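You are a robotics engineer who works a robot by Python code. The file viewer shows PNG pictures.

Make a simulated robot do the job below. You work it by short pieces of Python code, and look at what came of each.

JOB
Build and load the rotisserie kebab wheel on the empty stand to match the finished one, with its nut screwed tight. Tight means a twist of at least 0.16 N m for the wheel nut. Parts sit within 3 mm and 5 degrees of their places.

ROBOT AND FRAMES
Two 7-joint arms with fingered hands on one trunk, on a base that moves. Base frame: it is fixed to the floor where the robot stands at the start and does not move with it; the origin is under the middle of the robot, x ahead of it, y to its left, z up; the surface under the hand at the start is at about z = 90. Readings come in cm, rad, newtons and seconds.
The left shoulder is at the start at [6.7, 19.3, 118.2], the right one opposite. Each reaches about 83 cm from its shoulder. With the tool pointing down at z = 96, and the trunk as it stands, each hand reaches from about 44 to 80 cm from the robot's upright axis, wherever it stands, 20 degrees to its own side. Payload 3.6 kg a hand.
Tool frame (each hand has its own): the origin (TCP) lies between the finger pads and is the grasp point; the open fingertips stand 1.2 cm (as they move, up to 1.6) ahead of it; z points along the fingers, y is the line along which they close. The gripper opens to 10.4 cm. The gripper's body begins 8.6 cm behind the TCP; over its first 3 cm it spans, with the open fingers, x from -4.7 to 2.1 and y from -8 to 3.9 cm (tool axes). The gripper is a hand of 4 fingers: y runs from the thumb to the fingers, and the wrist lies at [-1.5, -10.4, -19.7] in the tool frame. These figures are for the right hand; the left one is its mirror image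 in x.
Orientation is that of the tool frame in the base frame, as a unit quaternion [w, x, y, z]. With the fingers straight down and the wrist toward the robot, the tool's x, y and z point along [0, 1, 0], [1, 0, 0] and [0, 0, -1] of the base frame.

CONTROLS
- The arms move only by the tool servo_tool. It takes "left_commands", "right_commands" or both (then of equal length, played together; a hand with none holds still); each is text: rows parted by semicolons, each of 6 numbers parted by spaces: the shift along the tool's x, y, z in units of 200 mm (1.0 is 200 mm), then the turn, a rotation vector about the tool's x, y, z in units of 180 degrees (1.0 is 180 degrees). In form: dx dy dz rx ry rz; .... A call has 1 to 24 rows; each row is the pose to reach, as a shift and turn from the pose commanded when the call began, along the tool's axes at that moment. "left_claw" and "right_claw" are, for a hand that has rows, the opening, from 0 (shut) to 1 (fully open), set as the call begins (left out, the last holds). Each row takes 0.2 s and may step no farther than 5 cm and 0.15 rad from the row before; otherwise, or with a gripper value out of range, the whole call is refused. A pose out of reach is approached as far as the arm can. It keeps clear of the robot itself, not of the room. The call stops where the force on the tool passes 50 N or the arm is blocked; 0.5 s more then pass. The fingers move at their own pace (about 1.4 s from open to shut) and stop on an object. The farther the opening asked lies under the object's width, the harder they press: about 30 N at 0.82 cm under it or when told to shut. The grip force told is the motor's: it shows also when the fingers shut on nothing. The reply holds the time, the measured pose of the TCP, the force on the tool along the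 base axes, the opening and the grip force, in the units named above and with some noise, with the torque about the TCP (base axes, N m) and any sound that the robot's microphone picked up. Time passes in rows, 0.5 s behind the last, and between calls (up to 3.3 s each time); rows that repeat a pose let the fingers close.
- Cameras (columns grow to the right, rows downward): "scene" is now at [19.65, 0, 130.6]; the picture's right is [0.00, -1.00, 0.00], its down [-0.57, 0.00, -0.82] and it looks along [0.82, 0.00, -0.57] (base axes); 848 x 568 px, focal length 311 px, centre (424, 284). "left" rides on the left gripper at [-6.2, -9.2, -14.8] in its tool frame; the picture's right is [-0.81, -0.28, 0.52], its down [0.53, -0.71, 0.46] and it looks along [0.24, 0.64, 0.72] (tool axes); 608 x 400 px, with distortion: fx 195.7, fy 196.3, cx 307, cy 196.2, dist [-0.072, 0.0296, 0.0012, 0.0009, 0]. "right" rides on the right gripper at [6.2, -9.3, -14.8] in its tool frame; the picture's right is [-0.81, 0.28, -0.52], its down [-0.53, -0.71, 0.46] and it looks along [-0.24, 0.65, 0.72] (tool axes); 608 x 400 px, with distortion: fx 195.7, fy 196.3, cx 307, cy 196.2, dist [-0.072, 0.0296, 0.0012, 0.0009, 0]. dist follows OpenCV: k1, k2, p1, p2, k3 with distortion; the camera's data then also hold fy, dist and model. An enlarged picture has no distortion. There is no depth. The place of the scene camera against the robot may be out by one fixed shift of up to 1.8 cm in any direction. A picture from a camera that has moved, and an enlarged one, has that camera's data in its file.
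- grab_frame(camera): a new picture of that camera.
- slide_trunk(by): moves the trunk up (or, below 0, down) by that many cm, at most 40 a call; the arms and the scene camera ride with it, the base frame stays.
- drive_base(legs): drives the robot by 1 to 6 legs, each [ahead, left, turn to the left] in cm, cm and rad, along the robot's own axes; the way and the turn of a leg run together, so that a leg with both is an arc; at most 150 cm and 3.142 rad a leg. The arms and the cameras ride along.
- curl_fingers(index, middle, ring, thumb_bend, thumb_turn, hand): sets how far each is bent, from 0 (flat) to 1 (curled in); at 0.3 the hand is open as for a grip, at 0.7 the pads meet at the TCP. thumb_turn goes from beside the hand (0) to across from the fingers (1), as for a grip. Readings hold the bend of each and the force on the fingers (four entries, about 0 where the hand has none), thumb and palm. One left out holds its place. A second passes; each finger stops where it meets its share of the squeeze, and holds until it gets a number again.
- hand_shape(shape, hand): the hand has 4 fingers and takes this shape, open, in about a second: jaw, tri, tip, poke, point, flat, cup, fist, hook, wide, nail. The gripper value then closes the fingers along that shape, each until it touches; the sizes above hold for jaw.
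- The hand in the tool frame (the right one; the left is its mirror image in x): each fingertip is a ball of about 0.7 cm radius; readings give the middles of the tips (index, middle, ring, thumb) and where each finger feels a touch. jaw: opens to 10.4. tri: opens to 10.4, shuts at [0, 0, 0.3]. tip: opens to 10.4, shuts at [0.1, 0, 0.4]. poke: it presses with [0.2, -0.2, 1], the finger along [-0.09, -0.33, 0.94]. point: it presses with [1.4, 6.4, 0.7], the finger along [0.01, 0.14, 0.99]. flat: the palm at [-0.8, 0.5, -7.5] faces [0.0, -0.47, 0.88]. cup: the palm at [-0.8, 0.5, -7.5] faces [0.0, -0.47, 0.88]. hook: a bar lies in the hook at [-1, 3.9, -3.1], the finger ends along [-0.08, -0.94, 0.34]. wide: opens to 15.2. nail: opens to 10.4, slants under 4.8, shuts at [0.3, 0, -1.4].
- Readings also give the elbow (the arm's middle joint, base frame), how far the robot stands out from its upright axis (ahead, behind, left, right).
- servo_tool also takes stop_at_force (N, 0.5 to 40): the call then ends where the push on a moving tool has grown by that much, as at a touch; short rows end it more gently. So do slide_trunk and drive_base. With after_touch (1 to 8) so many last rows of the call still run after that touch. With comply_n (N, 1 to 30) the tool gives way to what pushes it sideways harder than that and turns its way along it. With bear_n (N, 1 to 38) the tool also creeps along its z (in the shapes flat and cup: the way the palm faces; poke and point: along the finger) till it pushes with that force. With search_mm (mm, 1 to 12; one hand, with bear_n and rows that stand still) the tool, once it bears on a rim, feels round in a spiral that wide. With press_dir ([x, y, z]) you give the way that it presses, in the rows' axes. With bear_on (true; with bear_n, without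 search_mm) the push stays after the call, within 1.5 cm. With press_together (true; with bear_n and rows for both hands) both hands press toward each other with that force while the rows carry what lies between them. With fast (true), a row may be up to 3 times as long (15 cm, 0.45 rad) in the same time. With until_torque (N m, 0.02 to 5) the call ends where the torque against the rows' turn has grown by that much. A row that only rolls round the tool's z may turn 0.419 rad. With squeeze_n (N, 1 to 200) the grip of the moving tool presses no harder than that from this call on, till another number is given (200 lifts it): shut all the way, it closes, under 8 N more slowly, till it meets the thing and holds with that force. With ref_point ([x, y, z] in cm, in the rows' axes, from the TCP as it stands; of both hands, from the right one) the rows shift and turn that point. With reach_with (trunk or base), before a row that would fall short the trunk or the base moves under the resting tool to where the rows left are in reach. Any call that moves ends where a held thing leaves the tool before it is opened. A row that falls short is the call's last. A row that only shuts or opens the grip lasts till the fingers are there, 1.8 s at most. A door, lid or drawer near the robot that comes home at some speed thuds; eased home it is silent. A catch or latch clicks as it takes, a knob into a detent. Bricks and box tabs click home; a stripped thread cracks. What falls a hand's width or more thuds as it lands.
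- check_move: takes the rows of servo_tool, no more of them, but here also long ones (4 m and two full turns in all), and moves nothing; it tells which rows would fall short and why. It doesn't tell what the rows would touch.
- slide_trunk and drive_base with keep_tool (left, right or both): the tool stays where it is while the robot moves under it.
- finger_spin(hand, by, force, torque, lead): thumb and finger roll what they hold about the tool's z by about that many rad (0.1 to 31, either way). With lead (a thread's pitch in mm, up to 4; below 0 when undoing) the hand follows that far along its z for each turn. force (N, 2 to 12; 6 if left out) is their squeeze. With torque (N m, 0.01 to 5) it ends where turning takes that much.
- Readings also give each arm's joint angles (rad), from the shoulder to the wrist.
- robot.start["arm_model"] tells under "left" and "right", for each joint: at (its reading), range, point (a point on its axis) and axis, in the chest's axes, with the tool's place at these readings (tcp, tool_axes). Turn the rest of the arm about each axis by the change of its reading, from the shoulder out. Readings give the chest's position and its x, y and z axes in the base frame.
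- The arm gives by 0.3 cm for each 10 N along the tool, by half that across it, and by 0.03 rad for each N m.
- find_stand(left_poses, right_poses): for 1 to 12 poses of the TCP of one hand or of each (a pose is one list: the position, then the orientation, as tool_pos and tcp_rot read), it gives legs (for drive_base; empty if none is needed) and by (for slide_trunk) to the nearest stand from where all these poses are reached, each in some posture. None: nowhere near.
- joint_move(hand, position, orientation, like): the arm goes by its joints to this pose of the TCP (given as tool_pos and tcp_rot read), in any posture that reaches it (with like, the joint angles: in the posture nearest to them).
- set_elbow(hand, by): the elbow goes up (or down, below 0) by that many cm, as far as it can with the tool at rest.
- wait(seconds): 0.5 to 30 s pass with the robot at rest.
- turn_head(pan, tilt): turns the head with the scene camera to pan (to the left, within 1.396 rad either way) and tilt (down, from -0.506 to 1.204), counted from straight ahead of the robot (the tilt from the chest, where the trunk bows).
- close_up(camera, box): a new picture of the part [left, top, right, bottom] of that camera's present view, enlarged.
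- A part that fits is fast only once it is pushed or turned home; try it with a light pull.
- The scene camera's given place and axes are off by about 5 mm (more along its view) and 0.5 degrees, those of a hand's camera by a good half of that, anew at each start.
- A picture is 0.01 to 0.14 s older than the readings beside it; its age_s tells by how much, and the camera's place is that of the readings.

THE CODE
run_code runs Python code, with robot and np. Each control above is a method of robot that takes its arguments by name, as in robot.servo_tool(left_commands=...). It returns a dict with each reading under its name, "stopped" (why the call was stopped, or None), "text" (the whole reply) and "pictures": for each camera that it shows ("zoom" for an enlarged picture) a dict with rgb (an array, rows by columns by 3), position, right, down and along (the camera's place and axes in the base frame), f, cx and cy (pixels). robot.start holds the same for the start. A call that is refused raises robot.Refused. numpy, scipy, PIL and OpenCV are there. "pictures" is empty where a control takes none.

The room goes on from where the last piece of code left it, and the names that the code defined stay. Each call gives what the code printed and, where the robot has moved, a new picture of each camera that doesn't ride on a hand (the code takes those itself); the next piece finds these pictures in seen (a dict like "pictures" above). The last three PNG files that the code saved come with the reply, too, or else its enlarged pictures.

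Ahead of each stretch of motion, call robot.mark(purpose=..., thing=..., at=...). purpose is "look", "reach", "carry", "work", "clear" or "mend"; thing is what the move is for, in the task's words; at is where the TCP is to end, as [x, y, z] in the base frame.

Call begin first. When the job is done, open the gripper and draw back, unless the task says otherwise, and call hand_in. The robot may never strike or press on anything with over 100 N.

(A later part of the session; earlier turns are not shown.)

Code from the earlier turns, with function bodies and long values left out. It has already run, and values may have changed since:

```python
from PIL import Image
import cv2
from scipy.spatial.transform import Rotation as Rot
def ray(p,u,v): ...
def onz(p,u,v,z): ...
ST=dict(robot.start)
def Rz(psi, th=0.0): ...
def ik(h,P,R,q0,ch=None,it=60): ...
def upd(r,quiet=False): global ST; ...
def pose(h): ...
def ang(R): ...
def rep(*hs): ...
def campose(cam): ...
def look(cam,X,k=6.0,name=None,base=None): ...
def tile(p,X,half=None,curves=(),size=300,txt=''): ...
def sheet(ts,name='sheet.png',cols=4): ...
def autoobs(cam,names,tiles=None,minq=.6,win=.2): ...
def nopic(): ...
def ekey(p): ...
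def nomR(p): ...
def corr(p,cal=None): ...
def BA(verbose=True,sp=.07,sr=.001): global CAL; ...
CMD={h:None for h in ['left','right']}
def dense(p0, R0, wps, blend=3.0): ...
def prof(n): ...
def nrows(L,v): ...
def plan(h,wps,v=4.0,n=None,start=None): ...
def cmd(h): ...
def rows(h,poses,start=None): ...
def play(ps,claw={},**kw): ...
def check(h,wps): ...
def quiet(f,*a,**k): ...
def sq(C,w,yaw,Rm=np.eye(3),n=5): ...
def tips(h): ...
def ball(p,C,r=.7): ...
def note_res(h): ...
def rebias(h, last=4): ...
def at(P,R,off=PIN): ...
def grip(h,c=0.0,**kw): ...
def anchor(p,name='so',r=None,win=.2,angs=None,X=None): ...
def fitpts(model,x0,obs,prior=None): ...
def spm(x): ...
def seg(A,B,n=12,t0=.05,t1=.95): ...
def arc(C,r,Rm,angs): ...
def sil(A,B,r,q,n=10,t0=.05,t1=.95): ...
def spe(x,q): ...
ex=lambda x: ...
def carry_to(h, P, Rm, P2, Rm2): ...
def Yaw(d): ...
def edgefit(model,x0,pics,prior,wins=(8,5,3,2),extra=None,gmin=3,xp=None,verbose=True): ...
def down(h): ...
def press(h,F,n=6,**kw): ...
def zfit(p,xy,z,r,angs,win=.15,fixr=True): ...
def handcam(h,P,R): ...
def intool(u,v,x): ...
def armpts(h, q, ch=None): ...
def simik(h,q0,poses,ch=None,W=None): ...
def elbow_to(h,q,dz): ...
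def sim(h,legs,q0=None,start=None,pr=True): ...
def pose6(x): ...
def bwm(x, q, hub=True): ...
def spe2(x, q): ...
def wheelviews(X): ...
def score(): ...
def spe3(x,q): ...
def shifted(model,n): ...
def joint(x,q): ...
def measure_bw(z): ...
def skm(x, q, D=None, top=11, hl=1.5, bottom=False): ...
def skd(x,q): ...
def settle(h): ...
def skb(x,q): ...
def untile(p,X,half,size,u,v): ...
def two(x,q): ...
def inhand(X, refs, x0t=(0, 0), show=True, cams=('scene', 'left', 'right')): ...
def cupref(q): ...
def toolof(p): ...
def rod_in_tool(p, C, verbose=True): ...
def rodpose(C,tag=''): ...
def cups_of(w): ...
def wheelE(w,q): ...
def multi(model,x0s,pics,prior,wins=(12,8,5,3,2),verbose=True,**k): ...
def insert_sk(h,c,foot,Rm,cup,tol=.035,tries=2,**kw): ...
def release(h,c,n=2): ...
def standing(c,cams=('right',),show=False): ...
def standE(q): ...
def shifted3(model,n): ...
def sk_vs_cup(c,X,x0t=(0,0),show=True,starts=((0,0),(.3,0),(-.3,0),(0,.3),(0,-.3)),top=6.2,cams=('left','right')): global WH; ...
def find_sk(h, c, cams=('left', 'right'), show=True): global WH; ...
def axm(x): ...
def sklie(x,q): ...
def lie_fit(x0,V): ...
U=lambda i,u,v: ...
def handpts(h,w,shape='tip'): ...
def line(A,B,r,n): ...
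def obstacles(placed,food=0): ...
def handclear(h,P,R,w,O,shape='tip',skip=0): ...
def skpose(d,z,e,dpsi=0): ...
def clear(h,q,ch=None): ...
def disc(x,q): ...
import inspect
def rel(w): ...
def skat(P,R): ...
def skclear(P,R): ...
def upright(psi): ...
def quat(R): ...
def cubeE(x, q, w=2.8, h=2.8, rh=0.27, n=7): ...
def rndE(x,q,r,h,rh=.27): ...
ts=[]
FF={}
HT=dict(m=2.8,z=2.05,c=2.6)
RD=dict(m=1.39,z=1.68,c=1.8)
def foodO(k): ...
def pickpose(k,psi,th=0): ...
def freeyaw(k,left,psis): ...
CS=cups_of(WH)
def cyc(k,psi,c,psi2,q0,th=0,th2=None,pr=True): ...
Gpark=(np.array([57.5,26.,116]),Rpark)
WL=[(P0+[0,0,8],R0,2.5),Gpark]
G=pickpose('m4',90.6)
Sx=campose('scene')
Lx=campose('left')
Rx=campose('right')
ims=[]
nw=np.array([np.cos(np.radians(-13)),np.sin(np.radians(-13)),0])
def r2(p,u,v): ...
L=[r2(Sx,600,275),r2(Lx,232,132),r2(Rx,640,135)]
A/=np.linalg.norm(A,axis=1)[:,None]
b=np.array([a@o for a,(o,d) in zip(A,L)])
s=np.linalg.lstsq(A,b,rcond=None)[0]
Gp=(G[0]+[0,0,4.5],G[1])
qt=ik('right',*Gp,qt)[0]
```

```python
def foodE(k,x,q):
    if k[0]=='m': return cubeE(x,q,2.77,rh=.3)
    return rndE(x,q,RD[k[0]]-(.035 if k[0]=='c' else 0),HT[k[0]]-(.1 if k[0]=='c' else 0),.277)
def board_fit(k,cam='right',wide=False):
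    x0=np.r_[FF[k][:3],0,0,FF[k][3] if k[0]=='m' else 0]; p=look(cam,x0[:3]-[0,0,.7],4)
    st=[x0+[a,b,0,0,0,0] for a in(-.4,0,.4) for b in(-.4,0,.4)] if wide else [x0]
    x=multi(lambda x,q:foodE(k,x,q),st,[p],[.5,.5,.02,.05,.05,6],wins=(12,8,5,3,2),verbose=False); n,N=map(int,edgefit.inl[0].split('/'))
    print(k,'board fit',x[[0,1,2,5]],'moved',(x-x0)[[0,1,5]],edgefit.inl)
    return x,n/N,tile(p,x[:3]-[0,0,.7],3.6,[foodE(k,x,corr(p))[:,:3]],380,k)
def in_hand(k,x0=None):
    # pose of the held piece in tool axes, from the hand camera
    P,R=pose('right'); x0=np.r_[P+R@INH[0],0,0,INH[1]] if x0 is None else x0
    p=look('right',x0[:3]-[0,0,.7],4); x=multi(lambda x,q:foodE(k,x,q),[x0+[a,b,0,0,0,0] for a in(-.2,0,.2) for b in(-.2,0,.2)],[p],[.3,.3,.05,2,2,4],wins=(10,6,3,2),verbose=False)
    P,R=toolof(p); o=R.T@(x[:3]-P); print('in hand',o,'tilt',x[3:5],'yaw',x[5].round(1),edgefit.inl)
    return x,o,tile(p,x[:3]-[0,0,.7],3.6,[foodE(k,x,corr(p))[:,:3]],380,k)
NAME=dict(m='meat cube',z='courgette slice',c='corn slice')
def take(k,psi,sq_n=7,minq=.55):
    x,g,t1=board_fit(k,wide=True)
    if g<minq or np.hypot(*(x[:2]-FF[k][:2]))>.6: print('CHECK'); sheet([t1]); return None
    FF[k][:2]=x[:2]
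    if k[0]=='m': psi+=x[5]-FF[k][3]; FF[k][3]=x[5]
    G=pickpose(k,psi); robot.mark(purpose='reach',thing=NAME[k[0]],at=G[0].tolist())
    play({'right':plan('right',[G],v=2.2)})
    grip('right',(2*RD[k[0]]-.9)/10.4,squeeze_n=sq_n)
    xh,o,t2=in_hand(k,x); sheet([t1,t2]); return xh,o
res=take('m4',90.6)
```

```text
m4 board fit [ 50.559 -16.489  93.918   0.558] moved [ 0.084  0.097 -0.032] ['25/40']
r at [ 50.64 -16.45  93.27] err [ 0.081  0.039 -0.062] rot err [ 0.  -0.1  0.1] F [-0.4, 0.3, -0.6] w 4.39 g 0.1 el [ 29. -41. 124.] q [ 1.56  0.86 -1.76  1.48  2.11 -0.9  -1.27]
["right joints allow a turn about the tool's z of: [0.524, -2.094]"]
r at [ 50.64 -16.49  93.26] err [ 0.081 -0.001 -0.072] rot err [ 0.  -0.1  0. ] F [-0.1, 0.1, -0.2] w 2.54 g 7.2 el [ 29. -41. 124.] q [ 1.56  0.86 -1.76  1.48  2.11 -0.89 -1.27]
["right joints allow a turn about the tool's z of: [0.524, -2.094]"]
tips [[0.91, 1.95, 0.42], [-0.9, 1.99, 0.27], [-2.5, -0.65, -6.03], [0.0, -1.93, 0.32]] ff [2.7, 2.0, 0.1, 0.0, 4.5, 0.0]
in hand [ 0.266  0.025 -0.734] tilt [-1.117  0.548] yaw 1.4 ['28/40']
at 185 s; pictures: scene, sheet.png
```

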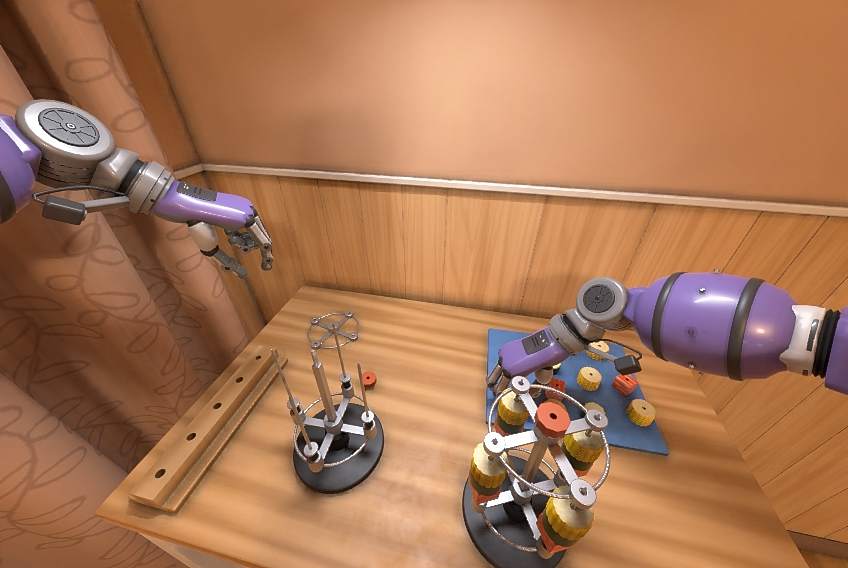

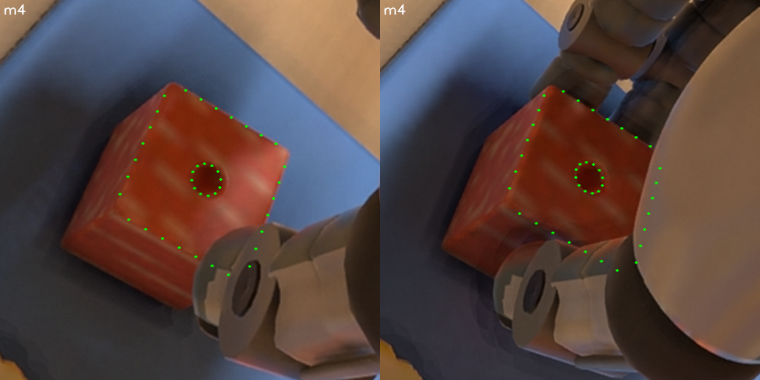

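```python
def cubeE(x,q,w=2.8,h=2.8,rh=.27,n=7):
    Rm=pose6(x[:6]); o=x[:3]; c=[o+Rm@np.array([a,b,0])*w/2 for a,b in((1,1),(-1,1),(-1,-1),(1,-1))]; dz=-Rm[:,2]*(h-.03); E=[]
    # which sides show is decided from the rounded yaw, so that the point count stays fixed during a fit
    key=('vis',round(float(cubeE.yaw)),*np.round(cubeE.o,0))
    R0_=Yaw(cubeE.yaw); nr=[R0_[:,1],-R0_[:,0],-R0_[:,1],R0_[:,0]]; v=q['position']-cubeE.o; v=v/np.linalg.norm(v); vis=[v@a>.12 for a in nr]
    for i in range(4):
        E.append(seg(c[i],c[(i+1)%4],n,.12,.88))
        if vis[i]: E.append(seg(c[i]+dz,c[(i+1)%4]+dz,n,.12,.88))
        if vis[i]!=vis[i-1]: E.append(seg(c[i],c[i]+dz,5,.15,.85))
    E.append(arc(o,rh,Rm,np.arange(0,360,30)))
    return np.vstack(E)
def setcube(x): cubeE.o=np.array(x[:3]); cubeE.yaw=x[5]
def rodE(x,q,L=9.5,top=0):
    # x: tip(3), rx, ry
    z=pose6(np.r_[x[:5],0])[:,2]; t=x[:3]; E=[sil(t-z*1.15,t-z*L,.198,q,max(6,int(L*2)),0,1)]
    if top==0:
        v=q['position']-t; s=np.cross(z,v); s/=np.linalg.norm(s)
        E+=[seg(t+s*k*.025,t-z*.85+s*k*.198,4,.15,.9) for k in(1,-1)]+[np.r_[t,s][None]]
    return np.vstack(E)
TIP={c:np.r_[CS[c]+[0,0,13.55],0,0] for c in 'ABCD'}; TOP={c:100.4 for c in 'ABCD'}
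def fit_tip(c,cams=('scene','left'),wide=True):
    x0=TIP[c]; L=min(9.5,x0[2]-TOP[c]-1.0); V=[look(k,x0[:3]-[0,0,L/2-.5],{'scene':5,'left':3.5,'right':3}[k]) for k in cams]; base=CS[c]-[0,0,2.3]
    def st(a,b):
        t=np.r_[CS[c][:2]+[a,b],x0[2]]; d=t-base; return np.r_[t,np.degrees(-d[1]/d[2]),np.degrees(d[0]/d[2])]
    ex=lambda x:((x[:3]-pose6(np.r_[x[:5],0])[:,2]*13.5)[:2]-CS[c][:2])/.12
    S=[st(a,b) for a in np.arange(-.9,.91,.3) for b in np.arange(-.9,.91,.3)] if wide else [x0]
    sc=[]
    for s in S: x=edgefit(lambda x,q:rodE(x,q,L),s,V,[.5,.5,.2,3,3],wins=(8,3),verbose=False,extra=ex); sc.append((score(),x))
    x=edgefit(lambda x,q:rodE(x,q,L),max(sc,key=lambda t:t[0])[1],V,[.5,.5,.2,3,3],wins=(3,2),verbose=False,extra=ex)
    TIP[c]=x; print(c,'tip',x,'off',x[:2]-CS[c][:2],edgefit.inl)
    return [tile(p,x[:3]-[0,0,2.5],4,[rodE(x,corr(p),L)[:,:3]],300,c) for p in V]
import time; t_=time.time()
sheet(sum([fit_tip(c) for c in 'ABCD'],[])); print(time.time()-t_)
```

```text
A tip [ 49.372  12.631 111.906   0.052  -0.067] off [-0.037  0.008] ['47/47', '47/47']
B tip [ 44.768  19.391 111.973   0.217  -0.152] off [-0.046  0.008] ['43/47', '44/47']
C tip [ 38.14   14.885 111.821   0.01    0.022] off [0.086 0.096] ['44/47', '42/47']
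D tip [ 42.47    7.972 111.968   0.093  -0.191] off [-0.178 -0.056] ['44/47', '28/47']
140.32054376602173
at 185 s; pictures: sheet.png
```

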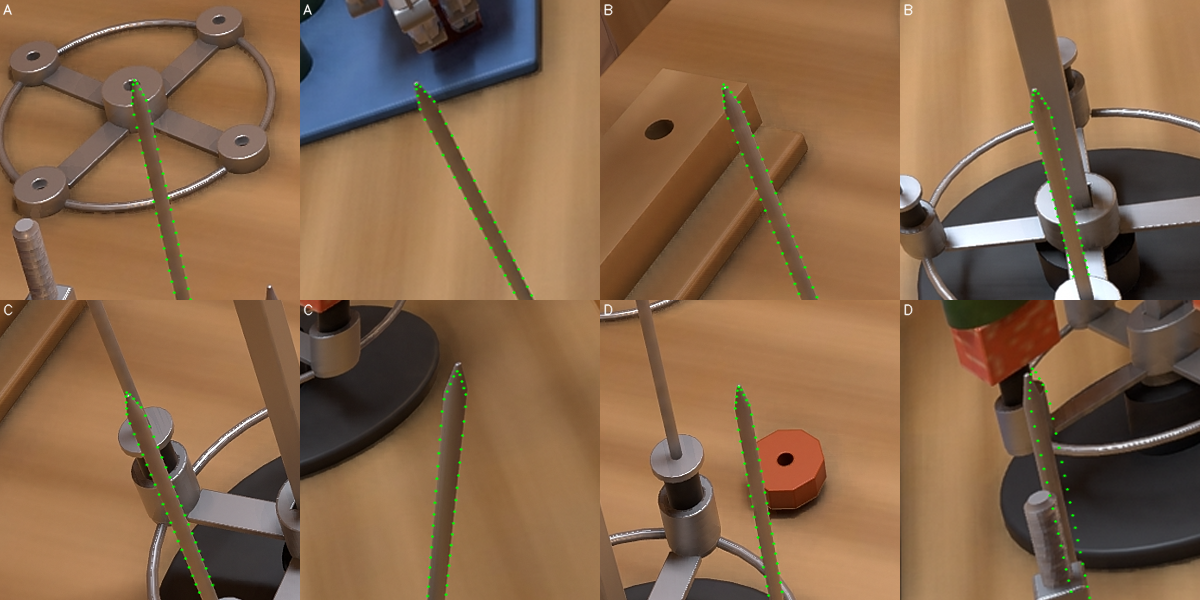

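```python
HELD={}
def hold_info(k,xh,o):
    P,R=pose('right'); HELD.update(k=k,o=np.array(o),Rr=R.T@pose6(xh))
def piece_now():
    P,R=pose('right'); Rm=R@HELD['Rr']; return P+R@HELD['o'],Rm
def x_of(T,Rm):
    z=Rm[:,2]; rx,ry=np.degrees(-z[1]),np.degrees(z[0]); Rt=pose6(np.r_[T,rx,ry,0]); d=Rt.T@Rm; return np.r_[T,rx,ry,np.degrees(np.arctan2(d[1,0],d[0,0]))]
def hover_pose(c,psi,gap=.7,th=0):
    R=Rz(psi,th); T=TIP[c][:3]+[0,0,gap+HT[HELD['k'][0]]]; return (T-R@HELD['o'],R)
def bring(c,psi,v=4.0,dry=False,mid=None):
    P0,R0=cmd('right'); G=hover_pose(c,psi); p0=ang(R0)[0]; f=lambda s:Rz(p0+(psi-p0)*s)
    d=G[0]-P0; W=[(P0+[0,0,8.],R0,3.5),(np.array(mid if mid is not None else [52.5,-5,115.5]),f(.55),5)]
    if c in 'BC': W+=[(np.r_[G[0][:2]+np.array([1.0,-5.]),G[0][2]+1.8],f(.95),2)]
    else: W+=[(np.r_[G[0][:2]+np.array([.8,-3.]),G[0][2]+1.2],f(.95),1.5)]
    W+=[G]; sim('right',[W])
    if dry: return W
    robot.mark(purpose='carry',thing=NAME[HELD['k'][0]],at=G[0].tolist())
    r=play({'right':plan('right',W,v=v)}); print(ST['right_finger forces'])
def rel_fit(c,cams=('scene','left','right'),show=True,top=0):
    k=HELD['k']; T,Rm=piece_now(); xp=x_of(T,Rm); setcube(xp); xt=TIP[c].copy(); L=min(8,xt[2]-TOP[c]-1.0)
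    X=(T+xt[:3]-[0,0,L*.5])/2; V=[look(cm,X,{'scene':5.5,'left':3.6,'right':2.8}[cm]) for cm in cams]
    ex=lambda x:((x[6:9]-pose6(np.r_[x[6:11],0])[:,2]*13.5)[:2]-CS[c][:2])/.15
    m=shifted3(lambda x,q:np.vstack([foodE(k,x[:6],q),rodE(x[6:11],q,L)]),11)
    pr=[.25,.25,.15,2,2,3 if k[0]=='m' else .01,.2,.2,.1,1.5,1.5]+[.08]*3+[.12]*3+[.04]*3
    x=edgefit(m,np.r_[xp,xt,np.zeros(9)],V,pr,wins=(12,8,5,3,2),verbose=False,extra=ex)
    Rm=pose6(x[:6]); bot=x[:3]-Rm[:,2]*HT[k[0]]; TIP[c]=x[6:11]
    print('bottom-tip',bot-x[6:9],'piece tilt',x[3:5],'yaw',x[5].round(1),'vs pred',x[:3]-T,'tip',x[6:11],'shifts',x[11:].round(2),edgefit.inl)
    if show: sheet([tile(p,x[6:9]+[0,0,.8],4.2,[m(x,corr(p))[:,:3]],420,p['cam']) for p in V])
    return x,bot,Rm
hold_info('m4',*res)
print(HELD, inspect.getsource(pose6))
bring('A',78.5)
x,bot,Rm=rel_fit('A')
```

```text
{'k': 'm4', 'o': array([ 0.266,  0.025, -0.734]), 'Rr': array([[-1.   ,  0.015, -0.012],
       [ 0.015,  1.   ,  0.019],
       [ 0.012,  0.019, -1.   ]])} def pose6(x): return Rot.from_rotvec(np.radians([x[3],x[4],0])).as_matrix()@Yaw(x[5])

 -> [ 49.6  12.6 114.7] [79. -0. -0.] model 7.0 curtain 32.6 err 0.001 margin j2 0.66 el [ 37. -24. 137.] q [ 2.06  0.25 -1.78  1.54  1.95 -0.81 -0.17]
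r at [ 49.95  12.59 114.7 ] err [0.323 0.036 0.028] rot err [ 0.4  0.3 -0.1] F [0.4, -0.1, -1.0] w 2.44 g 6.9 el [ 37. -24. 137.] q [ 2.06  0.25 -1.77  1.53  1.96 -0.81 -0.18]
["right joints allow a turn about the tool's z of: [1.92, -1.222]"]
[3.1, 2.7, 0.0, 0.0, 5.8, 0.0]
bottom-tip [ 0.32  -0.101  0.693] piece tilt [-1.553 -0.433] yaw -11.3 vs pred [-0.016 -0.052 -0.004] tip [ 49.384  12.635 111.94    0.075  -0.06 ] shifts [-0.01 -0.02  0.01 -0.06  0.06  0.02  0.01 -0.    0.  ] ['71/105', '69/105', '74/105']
at 188 s; pictures: scene, sheet.png
```

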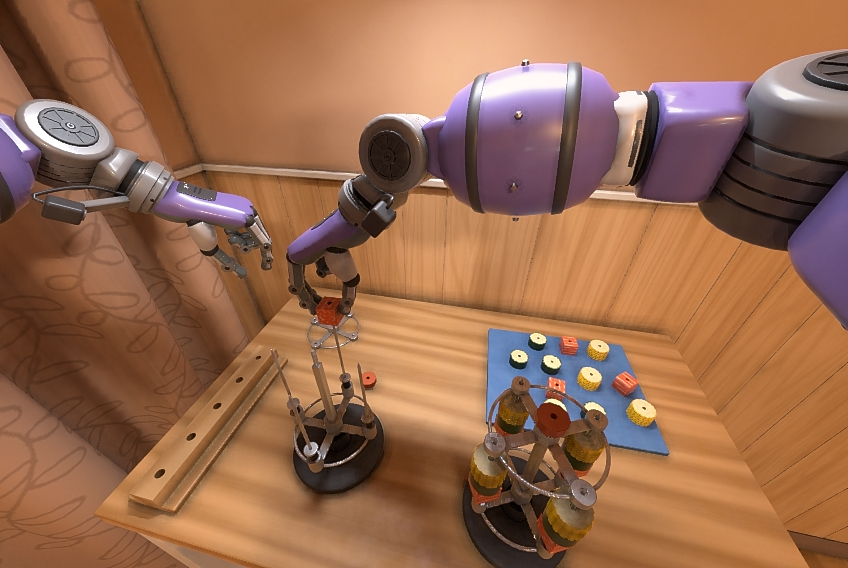

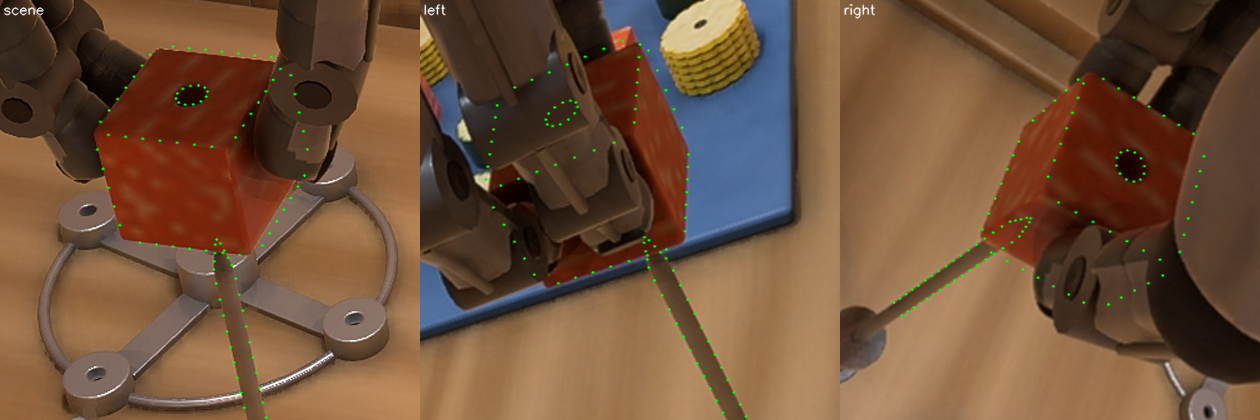

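```python
def thread(c,x,bot,Rm,yaw=None,zmin=None,tol=.13):
    k=HELD['k']; h=HT[k[0]]; tip=x[6:9]; Rs=pose6(np.r_[x[6:11],0]); ax=Rs[:,2]
    R2=Rs@Yaw(x[5] if yaw is None else yaw)
    if k[0]!='m': R2=Rot.from_rotvec(np.cross(Rm[:,2],ax)).as_matrix()@Rm
    Pm,Rr=pose('right'); G=carry_to('right',bot+cmd('right')[0]-Pm,Rm,tip+ax*.2+cmd('right')[0]-Pm,R2); want=Pm+G[0]-cmd('right')[0]
    robot.mark(purpose='work',thing=NAME[k[0]],at=[*want[:2],105.0])
    play({'right':plan('right',[G],v=.5)}); e=pose('right')[0]-want; print('centring error',e)
    G=(G[0]-[e[0],e[1],0],G[1]); z0=pose('right')[0][2]
    # as deep as the palm allows, or till the piece is home
    zend=max(tip[2]-6.9,TOP[c]+h+HELD['o'][2]+.05) if zmin is None else zmin
    D=z0-zend; ds=[0]*(np.hypot(*e[:2])>tol)+[.2,.5,.9]+list(np.linspace(.9,D,int(np.ceil((D-.9)/.5))+1)[1:])
    r=play({'right':[(G[0]-ax*d_/ax[2],G[1]) for d_ in ds]},stop_at_force=2.5)
    print('down',z0-pose('right')[0][2],'of',D,ST['right_finger forces']); return r.get('stopped') is None
def seat_fit(k,c,z,yaw=-11.5,cams=('scene','left','right')):
    x0=np.r_[CS[c][:2]+(TIP[c][:2]-CS[c][:2])*(z-96)/16,z,TIP[c][3:5],yaw]; setcube(x0)
    V=[look(cm,x0[:3]-[0,0,1],{'scene':6,'left':4.5,'right':3.5}[cm]) for cm in cams]
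    m=shifted3(lambda x,q:foodE(k,x[:6],q),6)
    x=multi(m,[np.r_[x0+[a,b,0,0,0,0],np.zeros(9)] for a,b in((0,0),(.25,0),(-.25,0),(0,.25),(0,-.25))],V,[.3,.3,.3,2,2,8 if k[0]=='m' else .01]+[.06]*3+[.1]*3+[.03]*3,wins=(12,7,3,2),verbose=False)
    print(k,'on',c,x[:6].round(2),edgefit.inl); return x[:6],[tile(p,x[:3]-[0,0,1],4,[m(x,corr(p))[:,:3]],420,p['cam']) for p in V]
ok=thread('A',x,bot,Rm,yaw=-11.5)
if ok:
    robot.mark(purpose='clear',thing='meat cube',at=pose('right')[0].tolist())
    release('right',4.2/10.4,n=2)
xs,ts=seat_fit('m4','A',103.2); sheet(ts)
```

```text
r at [ 49.46  12.74 114.06] err [ 0.14   0.146 -0.118] rot err [-0.2 -0.2  0.1] F [0.1, 0.2, -0.6] w 2.43 g 6.9 el [ 37. -25. 137.] q [ 2.07  0.26 -1.79  1.57  1.96 -0.77 -0.17]
["right joints allow a turn about the tool's z of: [2.094, -1.396]"]
centring error [-0.183  0.109 -0.146]
Traceback (most recent call last):
  File "code131", line 20, in <module>
    ok=thread('A',x,bot,Rm,yaw=-11.5)
  File "code131", line 11, in thread
    D=z0-zend; ds=[0]*(np.hypot(*e[:2])>tol)+[.2,.5,.9]+list(np.linspace(.9,D,int(np.ceil((D-.9)/.5))+1)[1:])
                  ~~~^^~~~~~~~~~~~~~~~~~~~~~
TypeError: can't multiply sequence by non-int of type 'numpy.bool'
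at 189 s; pictures: scene
```

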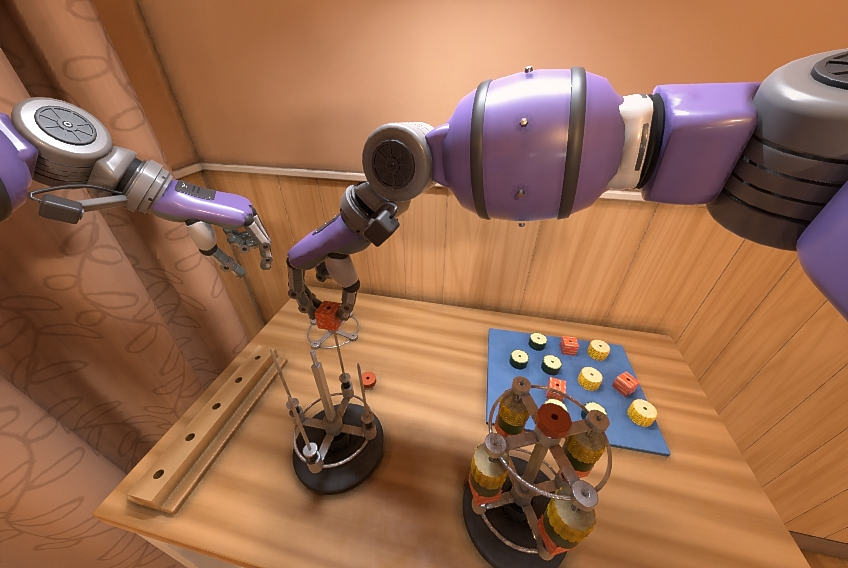

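```python
def thread(c,x,bot,Rm,yaw=None,zmin=None,tol=.12,centre=True):
    k=HELD['k']; h=HT[k[0]]; tip=x[6:9]; Rs=pose6(np.r_[x[6:11],0]); ax=Rs[:,2]
    R2=Rs@Yaw(x[5] if yaw is None else yaw)
    if k[0]!='m': R2=Rot.from_rotvec(np.cross(Rm[:,2],ax)).as_matrix()@Rm
    Pm,Rr=pose('right'); Pc,Rc=cmd('right'); Dm=R2@Rm.T; gap=min(.22,(bot-tip)[2]); want=tip+ax*gap+Dm@(Pm-bot)
    robot.mark(purpose='work',thing=NAME[k[0]],at=[*want[:2],105.0])
    if centre:
        G=(want+.5*(Pc-Pm),Dm@Rc); play({'right':plan('right',[G],v=.5)}); e=pose('right')[0]-want; print('centring error',e)
    else: G=(Pc,Dm@Rc); e=Pm-want
    G=(G[0]-[e[0],e[1],0],G[1]); z0=pose('right')[0][2]
    zend=max(tip[2]-6.9,TOP[c]+h+HELD['o'][2]+.05) if zmin is None else zmin
    D=z0-zend; ds=[0]*int(np.hypot(*e[:2])>tol)+[.15,.45,.9]+list(np.linspace(.9,D,int(np.ceil((D-.9)/.5))+1)[1:])
    r=play({'right':[(G[0]-ax*d_/ax[2],G[1]) for d_ in ds]},stop_at_force=2.5)
    print('down',z0-pose('right')[0][2],'of',D,ST['right_finger forces']); return r.get('stopped') is None
x,bot,Rm=rel_fit('A')
ok=thread('A',x,bot,Rm,yaw=-11.5,centre=False)
if ok:
    robot.mark(purpose='clear',thing='meat cube',at=pose('right')[0].tolist())
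    release('right',4.2/10.4,n=2)
xs,ts=seat_fit('m4','A',103.2); sheet(ts)
```

```text
bottom-tip [-0.031  0.023  0.065] piece tilt [-0.431 -0.439] yaw -12.3 vs pred [ 0.127 -0.142  0.035] tip [ 49.387  12.614 111.967   0.153  -0.002] shifts [ 0.01 -0.04  0.04  0.01  0.03  0.04 -0.    0.   -0.01] ['65/105', '65/105', '69/105']
r at [ 49.44  12.56 105.12] err [ 0.074 -0.016 -0.064] rot err [-0.   0.2 -0.2] F [0.0, -0.2, -0.5] w 2.34 g 7.3 el [ 38. -24. 131.] q [ 1.89  0.25 -1.87  1.54  1.84 -0.64 -0.21]
["right joints allow a turn about the tool's z of: [0.175, -1.222]"]
down 8.939999999999998 of 8.993399626129374 [3.0, 3.1, 0.0, 0.0, 6.2, 0.0]
r at [ 49.44  12.56 105.13] err [ 0.074 -0.016 -0.054] rot err [-0.   0.2 -0.2] F [-0.7, 0.7, 0.5] w 4.0 g 0.1 el [ 38. -24. 131.] q [ 1.89  0.25 -1.87  1.54  1.84 -0.64 -0.21]
["right joints allow a turn about the tool's z of: [0.175, -1.222]"]
m4 on A [ 49.43  12.61 103.19   0.62  -0.84 -11.89] ['36/64', '38/64', '52/64']
at 195 s; pictures: scene, sheet.png
```

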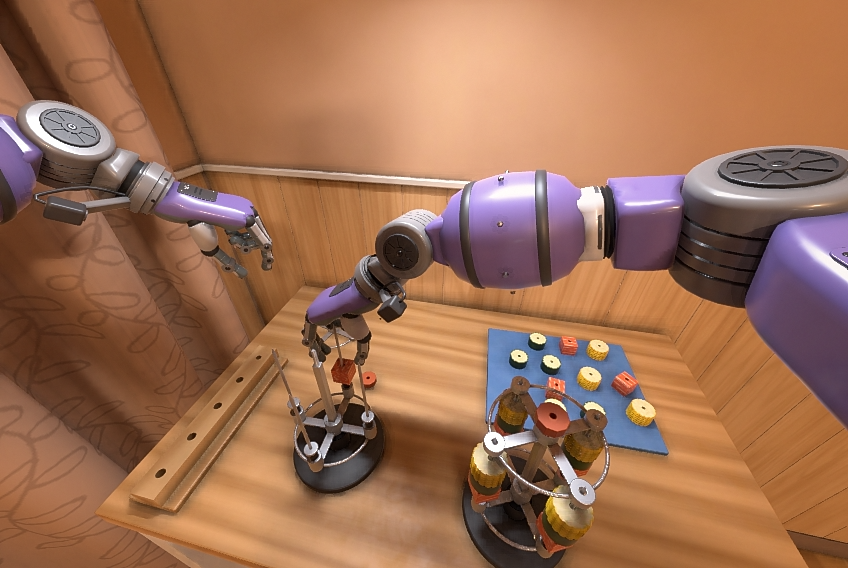

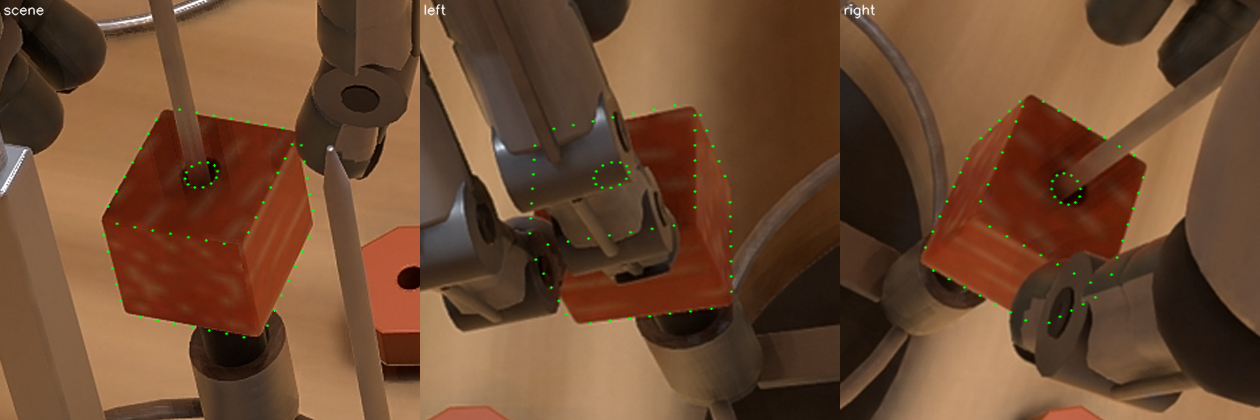

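```python
TOP['A']=103.2; LEFTF=[k for k in FF if k!='m4']
def fetch(k,psi,v=4.0,dry=False,th=0):
    P0,R0=cmd('right'); p0=ang(R0)[0]; f=lambda s:Rz(p0+(psi-p0)*s); G=pickpose(k,psi,th); Gp=(np.r_[G[0][:2],96.6],G[1])
    O=np.vstack([foodO(j) for j in LEFTF if j!=k]+[[[0,0,0,0]]]); print('free',handclear('right',*G,2*RD[k[0]]+1.4,O,'tri'))
    up=np.r_[P0[:2]+(TIP[LASTC][:2]-CS[LASTC][:2])*.4,116.0]
    W=[(up,R0,1.5),(np.array([52.5,-5,115.]),f(.45),5),(Gp[0]+[0,0,7.],G[1],3.5),Gp]
    O=obstacles('ABCD'); print('stand clear',min(handclear('right',P,R,4,O,'tri')[0] for P,R in plan('right',W,v=2)[3:])); sim('right',[W,[G]])
    if dry: return W
    robot.mark(purpose='reach',thing=NAME[k[0]],at=G[0].tolist())
    play({'right':plan('right',W,v=v)},claw={'right':(2*RD[k[0]]+1.4)/10.4})
def board_fit(k,cam='right',wide=False):
    x0=np.r_[FF[k][:3],0,0,FF[k][3] if k[0]=='m' else 0]; p=look(cam,x0[:3]-[0,0,.7],4); setcube(x0)
    st=[x0+[a,b,0,0,0,0] for a,b in((0,0),(.3,0),(-.3,0),(0,.3),(0,-.3))] if wide else [x0]
    x=multi(lambda x,q:foodE(k,x,q),st,[p],[.5,.5,.02,.05,.05,6],wins=(12,8,5,3,2),verbose=False); n,N=map(int,edgefit.inl[0].split('/'))
    print(k,'board fit',x[[0,1,2,5]],'moved',(x-x0)[[0,1,5]],edgefit.inl)
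    return x,n/N,tile(p,x[:3]-[0,0,.7],3.6,[foodE(k,x,corr(p))[:,:3]],380,k)
def in_hand(k,x0):
    p=look('right',x0[:3]-[0,0,.7],4); setcube(x0)
    x=multi(lambda x,q:foodE(k,x,q),[x0+[a,b,0,0,0,0] for a,b in((0,0),(.25,0),(-.25,0),(0,.25),(0,-.25))],[p],[.3,.3,.04,1.5,1.5,4],wins=(10,6,3,2),verbose=False)
    P,R=toolof(p); o=R.T@(x[:3]-P); print('in hand',o,'tilt',x[3:5],'yaw',x[5].round(1),edgefit.inl)
    return x,o,tile(p,x[:3]-[0,0,.7],3.6,[foodE(k,x,corr(p))[:,:3]],380,k)
def take(k,psi,sq_n=7,minq=.45):
    x,g,t1=board_fit(k,wide=True)
    if g<minq or np.hypot(*(x[:2]-FF[k][:2]))>.6: print('CHECK'); sheet([t1]); return None
    FF[k][:2]=(FF[k][:2]+x[:2])/2
    if k[0]=='m': psi+=x[5]-FF[k][3]; FF[k][3]=x[5]
    G=pickpose(k,psi); robot.mark(purpose='reach',thing=NAME[k[0]],at=G[0].tolist())
    play({'right':plan('right',[G],v=2.0)})
    grip('right',(2*RD[k[0]]-.9)/10.4,squeeze_n=sq_n)
    xh,o,t2=in_hand(k,x); sheet([t1,t2]); hold_info(k,xh,o)
    ff=ST['right_finger forces']; return ff[4]>2.5 and abs(ST['right_width']-2*RD[k[0]])<.8 and np.hypot(*o[:2])<.7
LASTC='A'
fetch('m2',69.2); ok=take('m2',69.2); print(ok)
```

```text
free (np.float64(1.68), [-0.0, -3.4, -0.8], [49.6, -28.8, 93.2], np.float64(2.01))
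stand clear 1.83
 -> [ 52.7 -24.3  96.6] [69.  0. -0.] model 4.9 curtain 32.9 err 0.001 margin j2 0.66 el [ 25. -45. 126.] q [ 1.66  1.04 -1.81  1.51  2.11 -0.79 -1.04]
 -> [ 52.7 -24.3  93.4] [69.  0.  0.] model 10.5 curtain 68.0 err 0.000 margin j5 0.73 el [ 26. -44. 125.] q [ 1.58  1.   -1.81  1.46  2.13 -0.75 -1.11]
r at [ 52.8  -24.48  96.59] err [ 0.075 -0.163 -0.01 ] rot err [ 0.3  0.3 -0.1] F [-0.6, 0.1, -0.4] w 4.05 g 0.0 el [ 25. -45. 127.] q [ 1.67  1.04 -1.83  1.5   2.14 -0.79 -1.06]
["right joints allow a turn about the tool's z of: [0.349, -2.269]"]
m2 board fit [ 52.554 -24.363  93.932 -21.517] moved [-0.171 -0.046 -0.727] ['34/64']
r at [ 52.63 -24.48  93.33] err [-0.01  -0.14  -0.031] rot err [ 0.1  0.3 -0.1] F [0.8, 0.3, -0.7] w 4.05 g 0.1 el [ 26. -44. 125.] q [ 1.59  1.01 -1.82  1.46  2.13 -0.74 -1.1 ]
["right joints allow a turn about the tool's z of: [0.349, -2.269]"]
r at [ 52.63 -24.46  93.36] err [-0.01  -0.12  -0.001] rot err [ 0.   0.2 -0.1] F [0.1, -0.4, -0.2] w 2.63 g 6.9 el [ 26. -44. 125.] q [ 1.59  1.01 -1.82  1.46  2.13 -0.74 -1.1 ]
["right joints allow a turn about the tool's z of: [0.349, -2.269]"]
tips [[0.91, 1.95, 0.35], [-0.87, 1.92, 0.4], [-2.44, -0.72, -6.11], [0.06, -2.01, 0.2]] ff [2.2, 2.9, 0.0, 0.1, 5.3, 0.1]
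in hand [ 0.094 -0.069 -0.724] tilt [-1.943 -0.132] yaw -22.0 ['43/64']
True
at 201 s; pictures: scene, sheet.png
```

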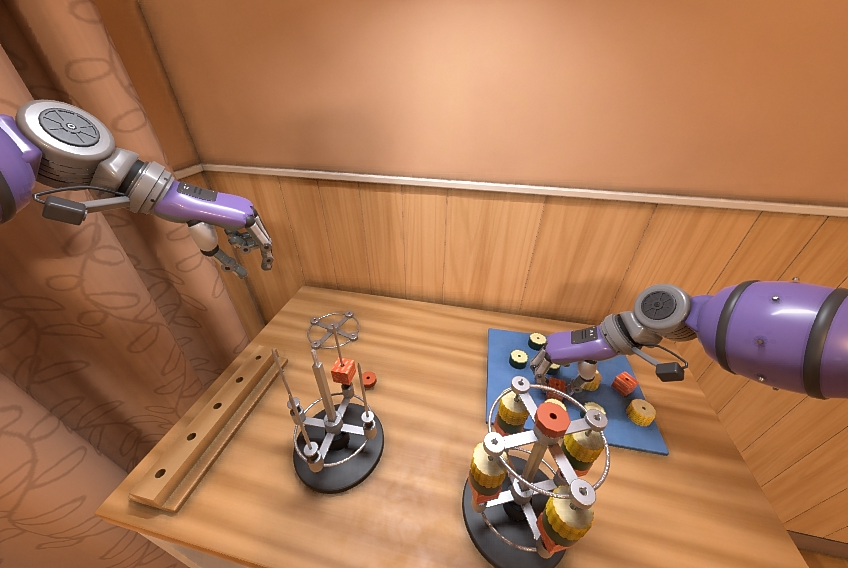

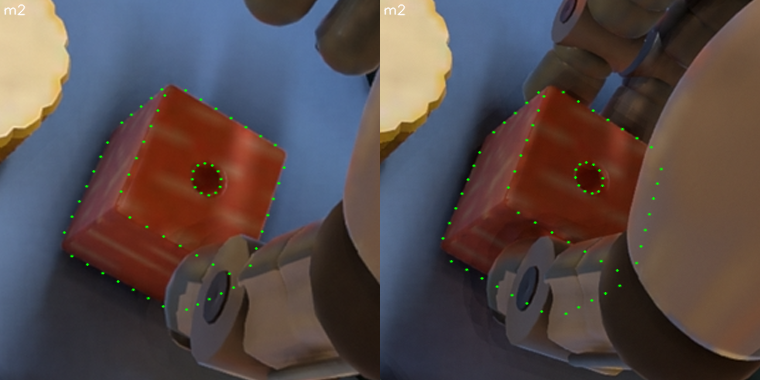

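```python
def fit_tip(c,cams=('scene','left'),wide=False):
    x0=TIP[c]; L=min(9.5,x0[2]-TOP[c]-1.0); V=[look(k,x0[:3]-[0,0,L/2-.5],{'scene':5,'left':3.5,'right':3}[k]) for k in cams]; base=CS[c]-[0,0,2.3]
    def st(a,b):
        t=np.r_[x0[:2]+[a,b],x0[2]]; d=t-base; return np.r_[t,np.degrees(-d[1]/d[2]),np.degrees(d[0]/d[2])]
    ex=lambda x:((x[:3]-pose6(np.r_[x[:5],0])[:,2]*13.5)[:2]-CS[c][:2])/.12
    N=len(rodE(x0,corr(V[0]),L))*len(V); sc=[]
    for a,b in sorted([(a,b) for a in np.arange(-.9,.91,.3) for b in np.arange(-.9,.91,.3)],key=lambda t:np.hypot(*t)):
        x=edgefit(lambda x,q:rodE(x,q,L),st(a,b),V,[.5,.5,.1,3,3],wins=(8,3),verbose=False,extra=ex); sc.append((score(),x))
        if score()>.86*N: break
    x=edgefit(lambda x,q:rodE(x,q,L),max(sc,key=lambda t:t[0])[1],V,[.5,.5,.2,3,3],wins=(3,2),verbose=False,extra=ex)
    TIP[c]=x; print(c,'tip',x,'off',x[:2]-CS[c][:2],edgefit.inl,len(sc))
    return [tile(p,x[:3]-[0,0,2.5],4,[rodE(x,corr(p),L)[:,:3]],300,c) for p in V]
def bring(c,psi,v=4.0,dry=False,mid=None):
    P0,R0=cmd('right'); G=hover_pose(c,psi); p0=ang(R0)[0]; f=lambda s:Rz(p0+(psi-p0)*s)
    W=[(P0+[0,0,8.],R0,3.5),(np.array(mid if mid is not None else [52.5,-5,G[0][2]+1.2]),f(.55),5)]
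    d=W[-1][0]-G[0]; d[2]=0; d/=np.linalg.norm(d)
    W+=[(G[0]+d*(5 if c in 'BC' else 3)+[0,0,2.0 if c in 'BC' else 1.2],f(.95),1.5),G]; sim('right',[W])
    O=obstacles('ABCD'); h=HT[HELD['k'][0]]; cl=[]
    for P,R in plan('right',W,v=1.5):
        T=P+R@HELD['o']; rr=np.hypot(*(O[:,:2]-T[:2]).T)-O[:,3]-2.0; dz=T[2]-h-O[:,2]-O[:,3]*.3; cl.append(np.maximum(rr,dz).min())
    print('piece clear %.2f'%min(cl))
    if dry or min(cl)<.4: return False
    robot.mark(purpose='carry',thing=NAME[HELD['k'][0]],at=G[0].tolist())
    r=play({'right':plan('right',W,v=v)}); print(ST['right_finger forces']); return r.get('stopped') is None and ST['right_finger forces'][4]>2
def aim(c,x,bot,Rm,yaw,gap):
    k=HELD['k']; tip=x[6:9]; Rs=pose6(np.r_[x[6:11],0]); ax=Rs[:,2]
    R2=Rs@Yaw(yaw) if k[0]=='m' else Rot.from_rotvec(np.cross(Rm[:,2],ax)).as_matrix()@Rm
    Pm,Rr=pose('right'); Pc,Rc=cmd('right'); Dm=R2@Rm.T; want=tip+ax*gap+Dm@(Pm-bot); return (Pc+want-Pm,Dm@Rc),ax
def thread(c,yaw=-11.5,cams=('scene','left','right'),fit=None):
    k=HELD['k']; h=HT[k[0]]; x,bot,Rm=fit or rel_fit(c,cams)
    if np.hypot(*(bot-x[6:9])[:2])>.7: print('CHECK'); return False
    robot.mark(purpose='work',thing=NAME[k[0]],at=[*x[6:8],105.0])
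    G,ax=aim(c,x,bot,Rm,yaw,.25); play({'right':plan('right',[G],v=.5)})
    x,bot,Rm=rel_fit(c,cams); e=(bot-x[6:9]); Image.open('sheet.png').save('hover.png')
    if np.hypot(*e[:2])>.35: print('CHECK'); return False
    G,ax=aim(c,x,bot,Rm,yaw,e[2]); G=(G[0],cmd('right')[1]); z0=pose('right')[0][2]
    zend=max(x[8]-6.9,TOP[c]+h+HELD['o'][2]+.05); D=z0-zend
    ds=[0]*int(np.hypot(*e[:2])>.12)+[.15,.45,.9]+list(np.linspace(.9,D,int(np.ceil((D-.9)/.5))+1)[1:])
    r=play({'right':[(G[0]-ax*d_/ax[2],G[1]) for d_ in ds]},stop_at_force=2.5)
    print('down',z0-pose('right')[0][2],'of',D,ST['right_finger forces']); return r.get('stopped') is None or z0-pose('right')[0][2]>D-.4
def let_go(c,cams=('scene','left','right')):
    global LASTC
    k=HELD['k']; robot.mark(purpose='clear',thing=NAME[k[0]],at=pose('right')[0].tolist())
    release('right',(2*RD[k[0]]+1.3)/10.4,n=2)
    xs,ts=seat_fit(k,c,TOP[c]+HT[k[0]],cams=cams); sheet(ts); TOP[c]+=HT[k[0]]; LEFTF.remove(k); LASTC=c; return xs
fit_tip('C')
if bring('C',79.8) and thread('C'): let_go('C')
```

```text
C tip [ 38.153  14.884 111.852   0.047   0.104] off [0.099 0.096] ['44/47', '43/47'] 49
 -> [ 38.3  14.9 114.6] [80.  0.  0.] model 9.4 curtain 32.8 err 0.001 margin j4 0.59 el [ 36. -24. 142.] q [ 2.22  0.22 -1.84  1.92  1.73 -0.66  0.31]
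piece clear 0.74
r at [ 38.29  15.   114.72] err [0.032 0.065 0.093] rot err [ 0.2  0.2 -0.4] F [0.2, 0.4, -0.2] w 2.59 g 7.0 el [ 36. -24. 142.] q [ 2.22  0.23 -1.85  1.93  1.73 -0.65  0.32]
["right joints allow a turn about the tool's z of: [1.92, -2.269]"]
[2.2, 3.4, 0.1, 0.1, 5.6, 0.0]
bottom-tip [ 0.088 -0.015  0.739] piece tilt [-3.418 -1.213] yaw -10.2 vs pred [-0.074  0.008  0.015] tip [ 38.084  14.802 111.926   0.061   0.087] shifts [ 0.02 -0.05  0.05 -0.02  0.04  0.04 -0.01  0.01 -0.  ] ['50/105', '53/105', '67/105']
r at [ 38.33  14.86 114.14] err [ 0.112  0.039 -0.004] rot err [-0.3 -0.  -0.1] F [-1.0, 0.2, -0.2] w 2.59 g 7.1 el [ 36. -25. 141.] q [ 2.2   0.26 -1.86  1.96  1.68 -0.59  0.36]
["right joints allow a turn about the tool's z of: [2.269, -2.618]"]
bottom-tip [ 0.058 -0.245  0.199] piece tilt [ 1.822 -0.26 ] yaw -10.8 vs pred [ 0.145 -0.049  0.139] tip [ 38.338  15.056 112.004  -0.298   0.388] shifts [-0.09  0.02  0.01  0.02  0.1  -0.05  0.05  0.01  0.03] ['68/105', '58/105', '41/105']
STOPPED: stopped in row 5 (right hand): the force on the tool changed by as much as was asked; the commanded pose now lies on the row's line, as far along as the tool got
r at [ 38.33  15.02 113.61] err [ 0.206 -0.073  8.504] rot err [0.2 0.  0.1] F [-0.3, -0.5, 1.2] w 2.61 g 6.9 el [ 36. -24. 141.] q [ 2.21  0.25 -1.88  1.96  1.67 -0.56  0.38]
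["right joints allow a turn about the tool's z of: [2.094, -2.618]", "stopped in row 5 (right hand): the force on the tool changed by as much as was asked; the commanded pose now lies on the row's line, as far along as the tool got"]
down 0.5300000000000011 of 9.035752451755386 [2.8, 3.2, 0.0, 0.0, 5.9, 0.0]
at 208 s; pictures: scene, sheet.png, hover.png
```

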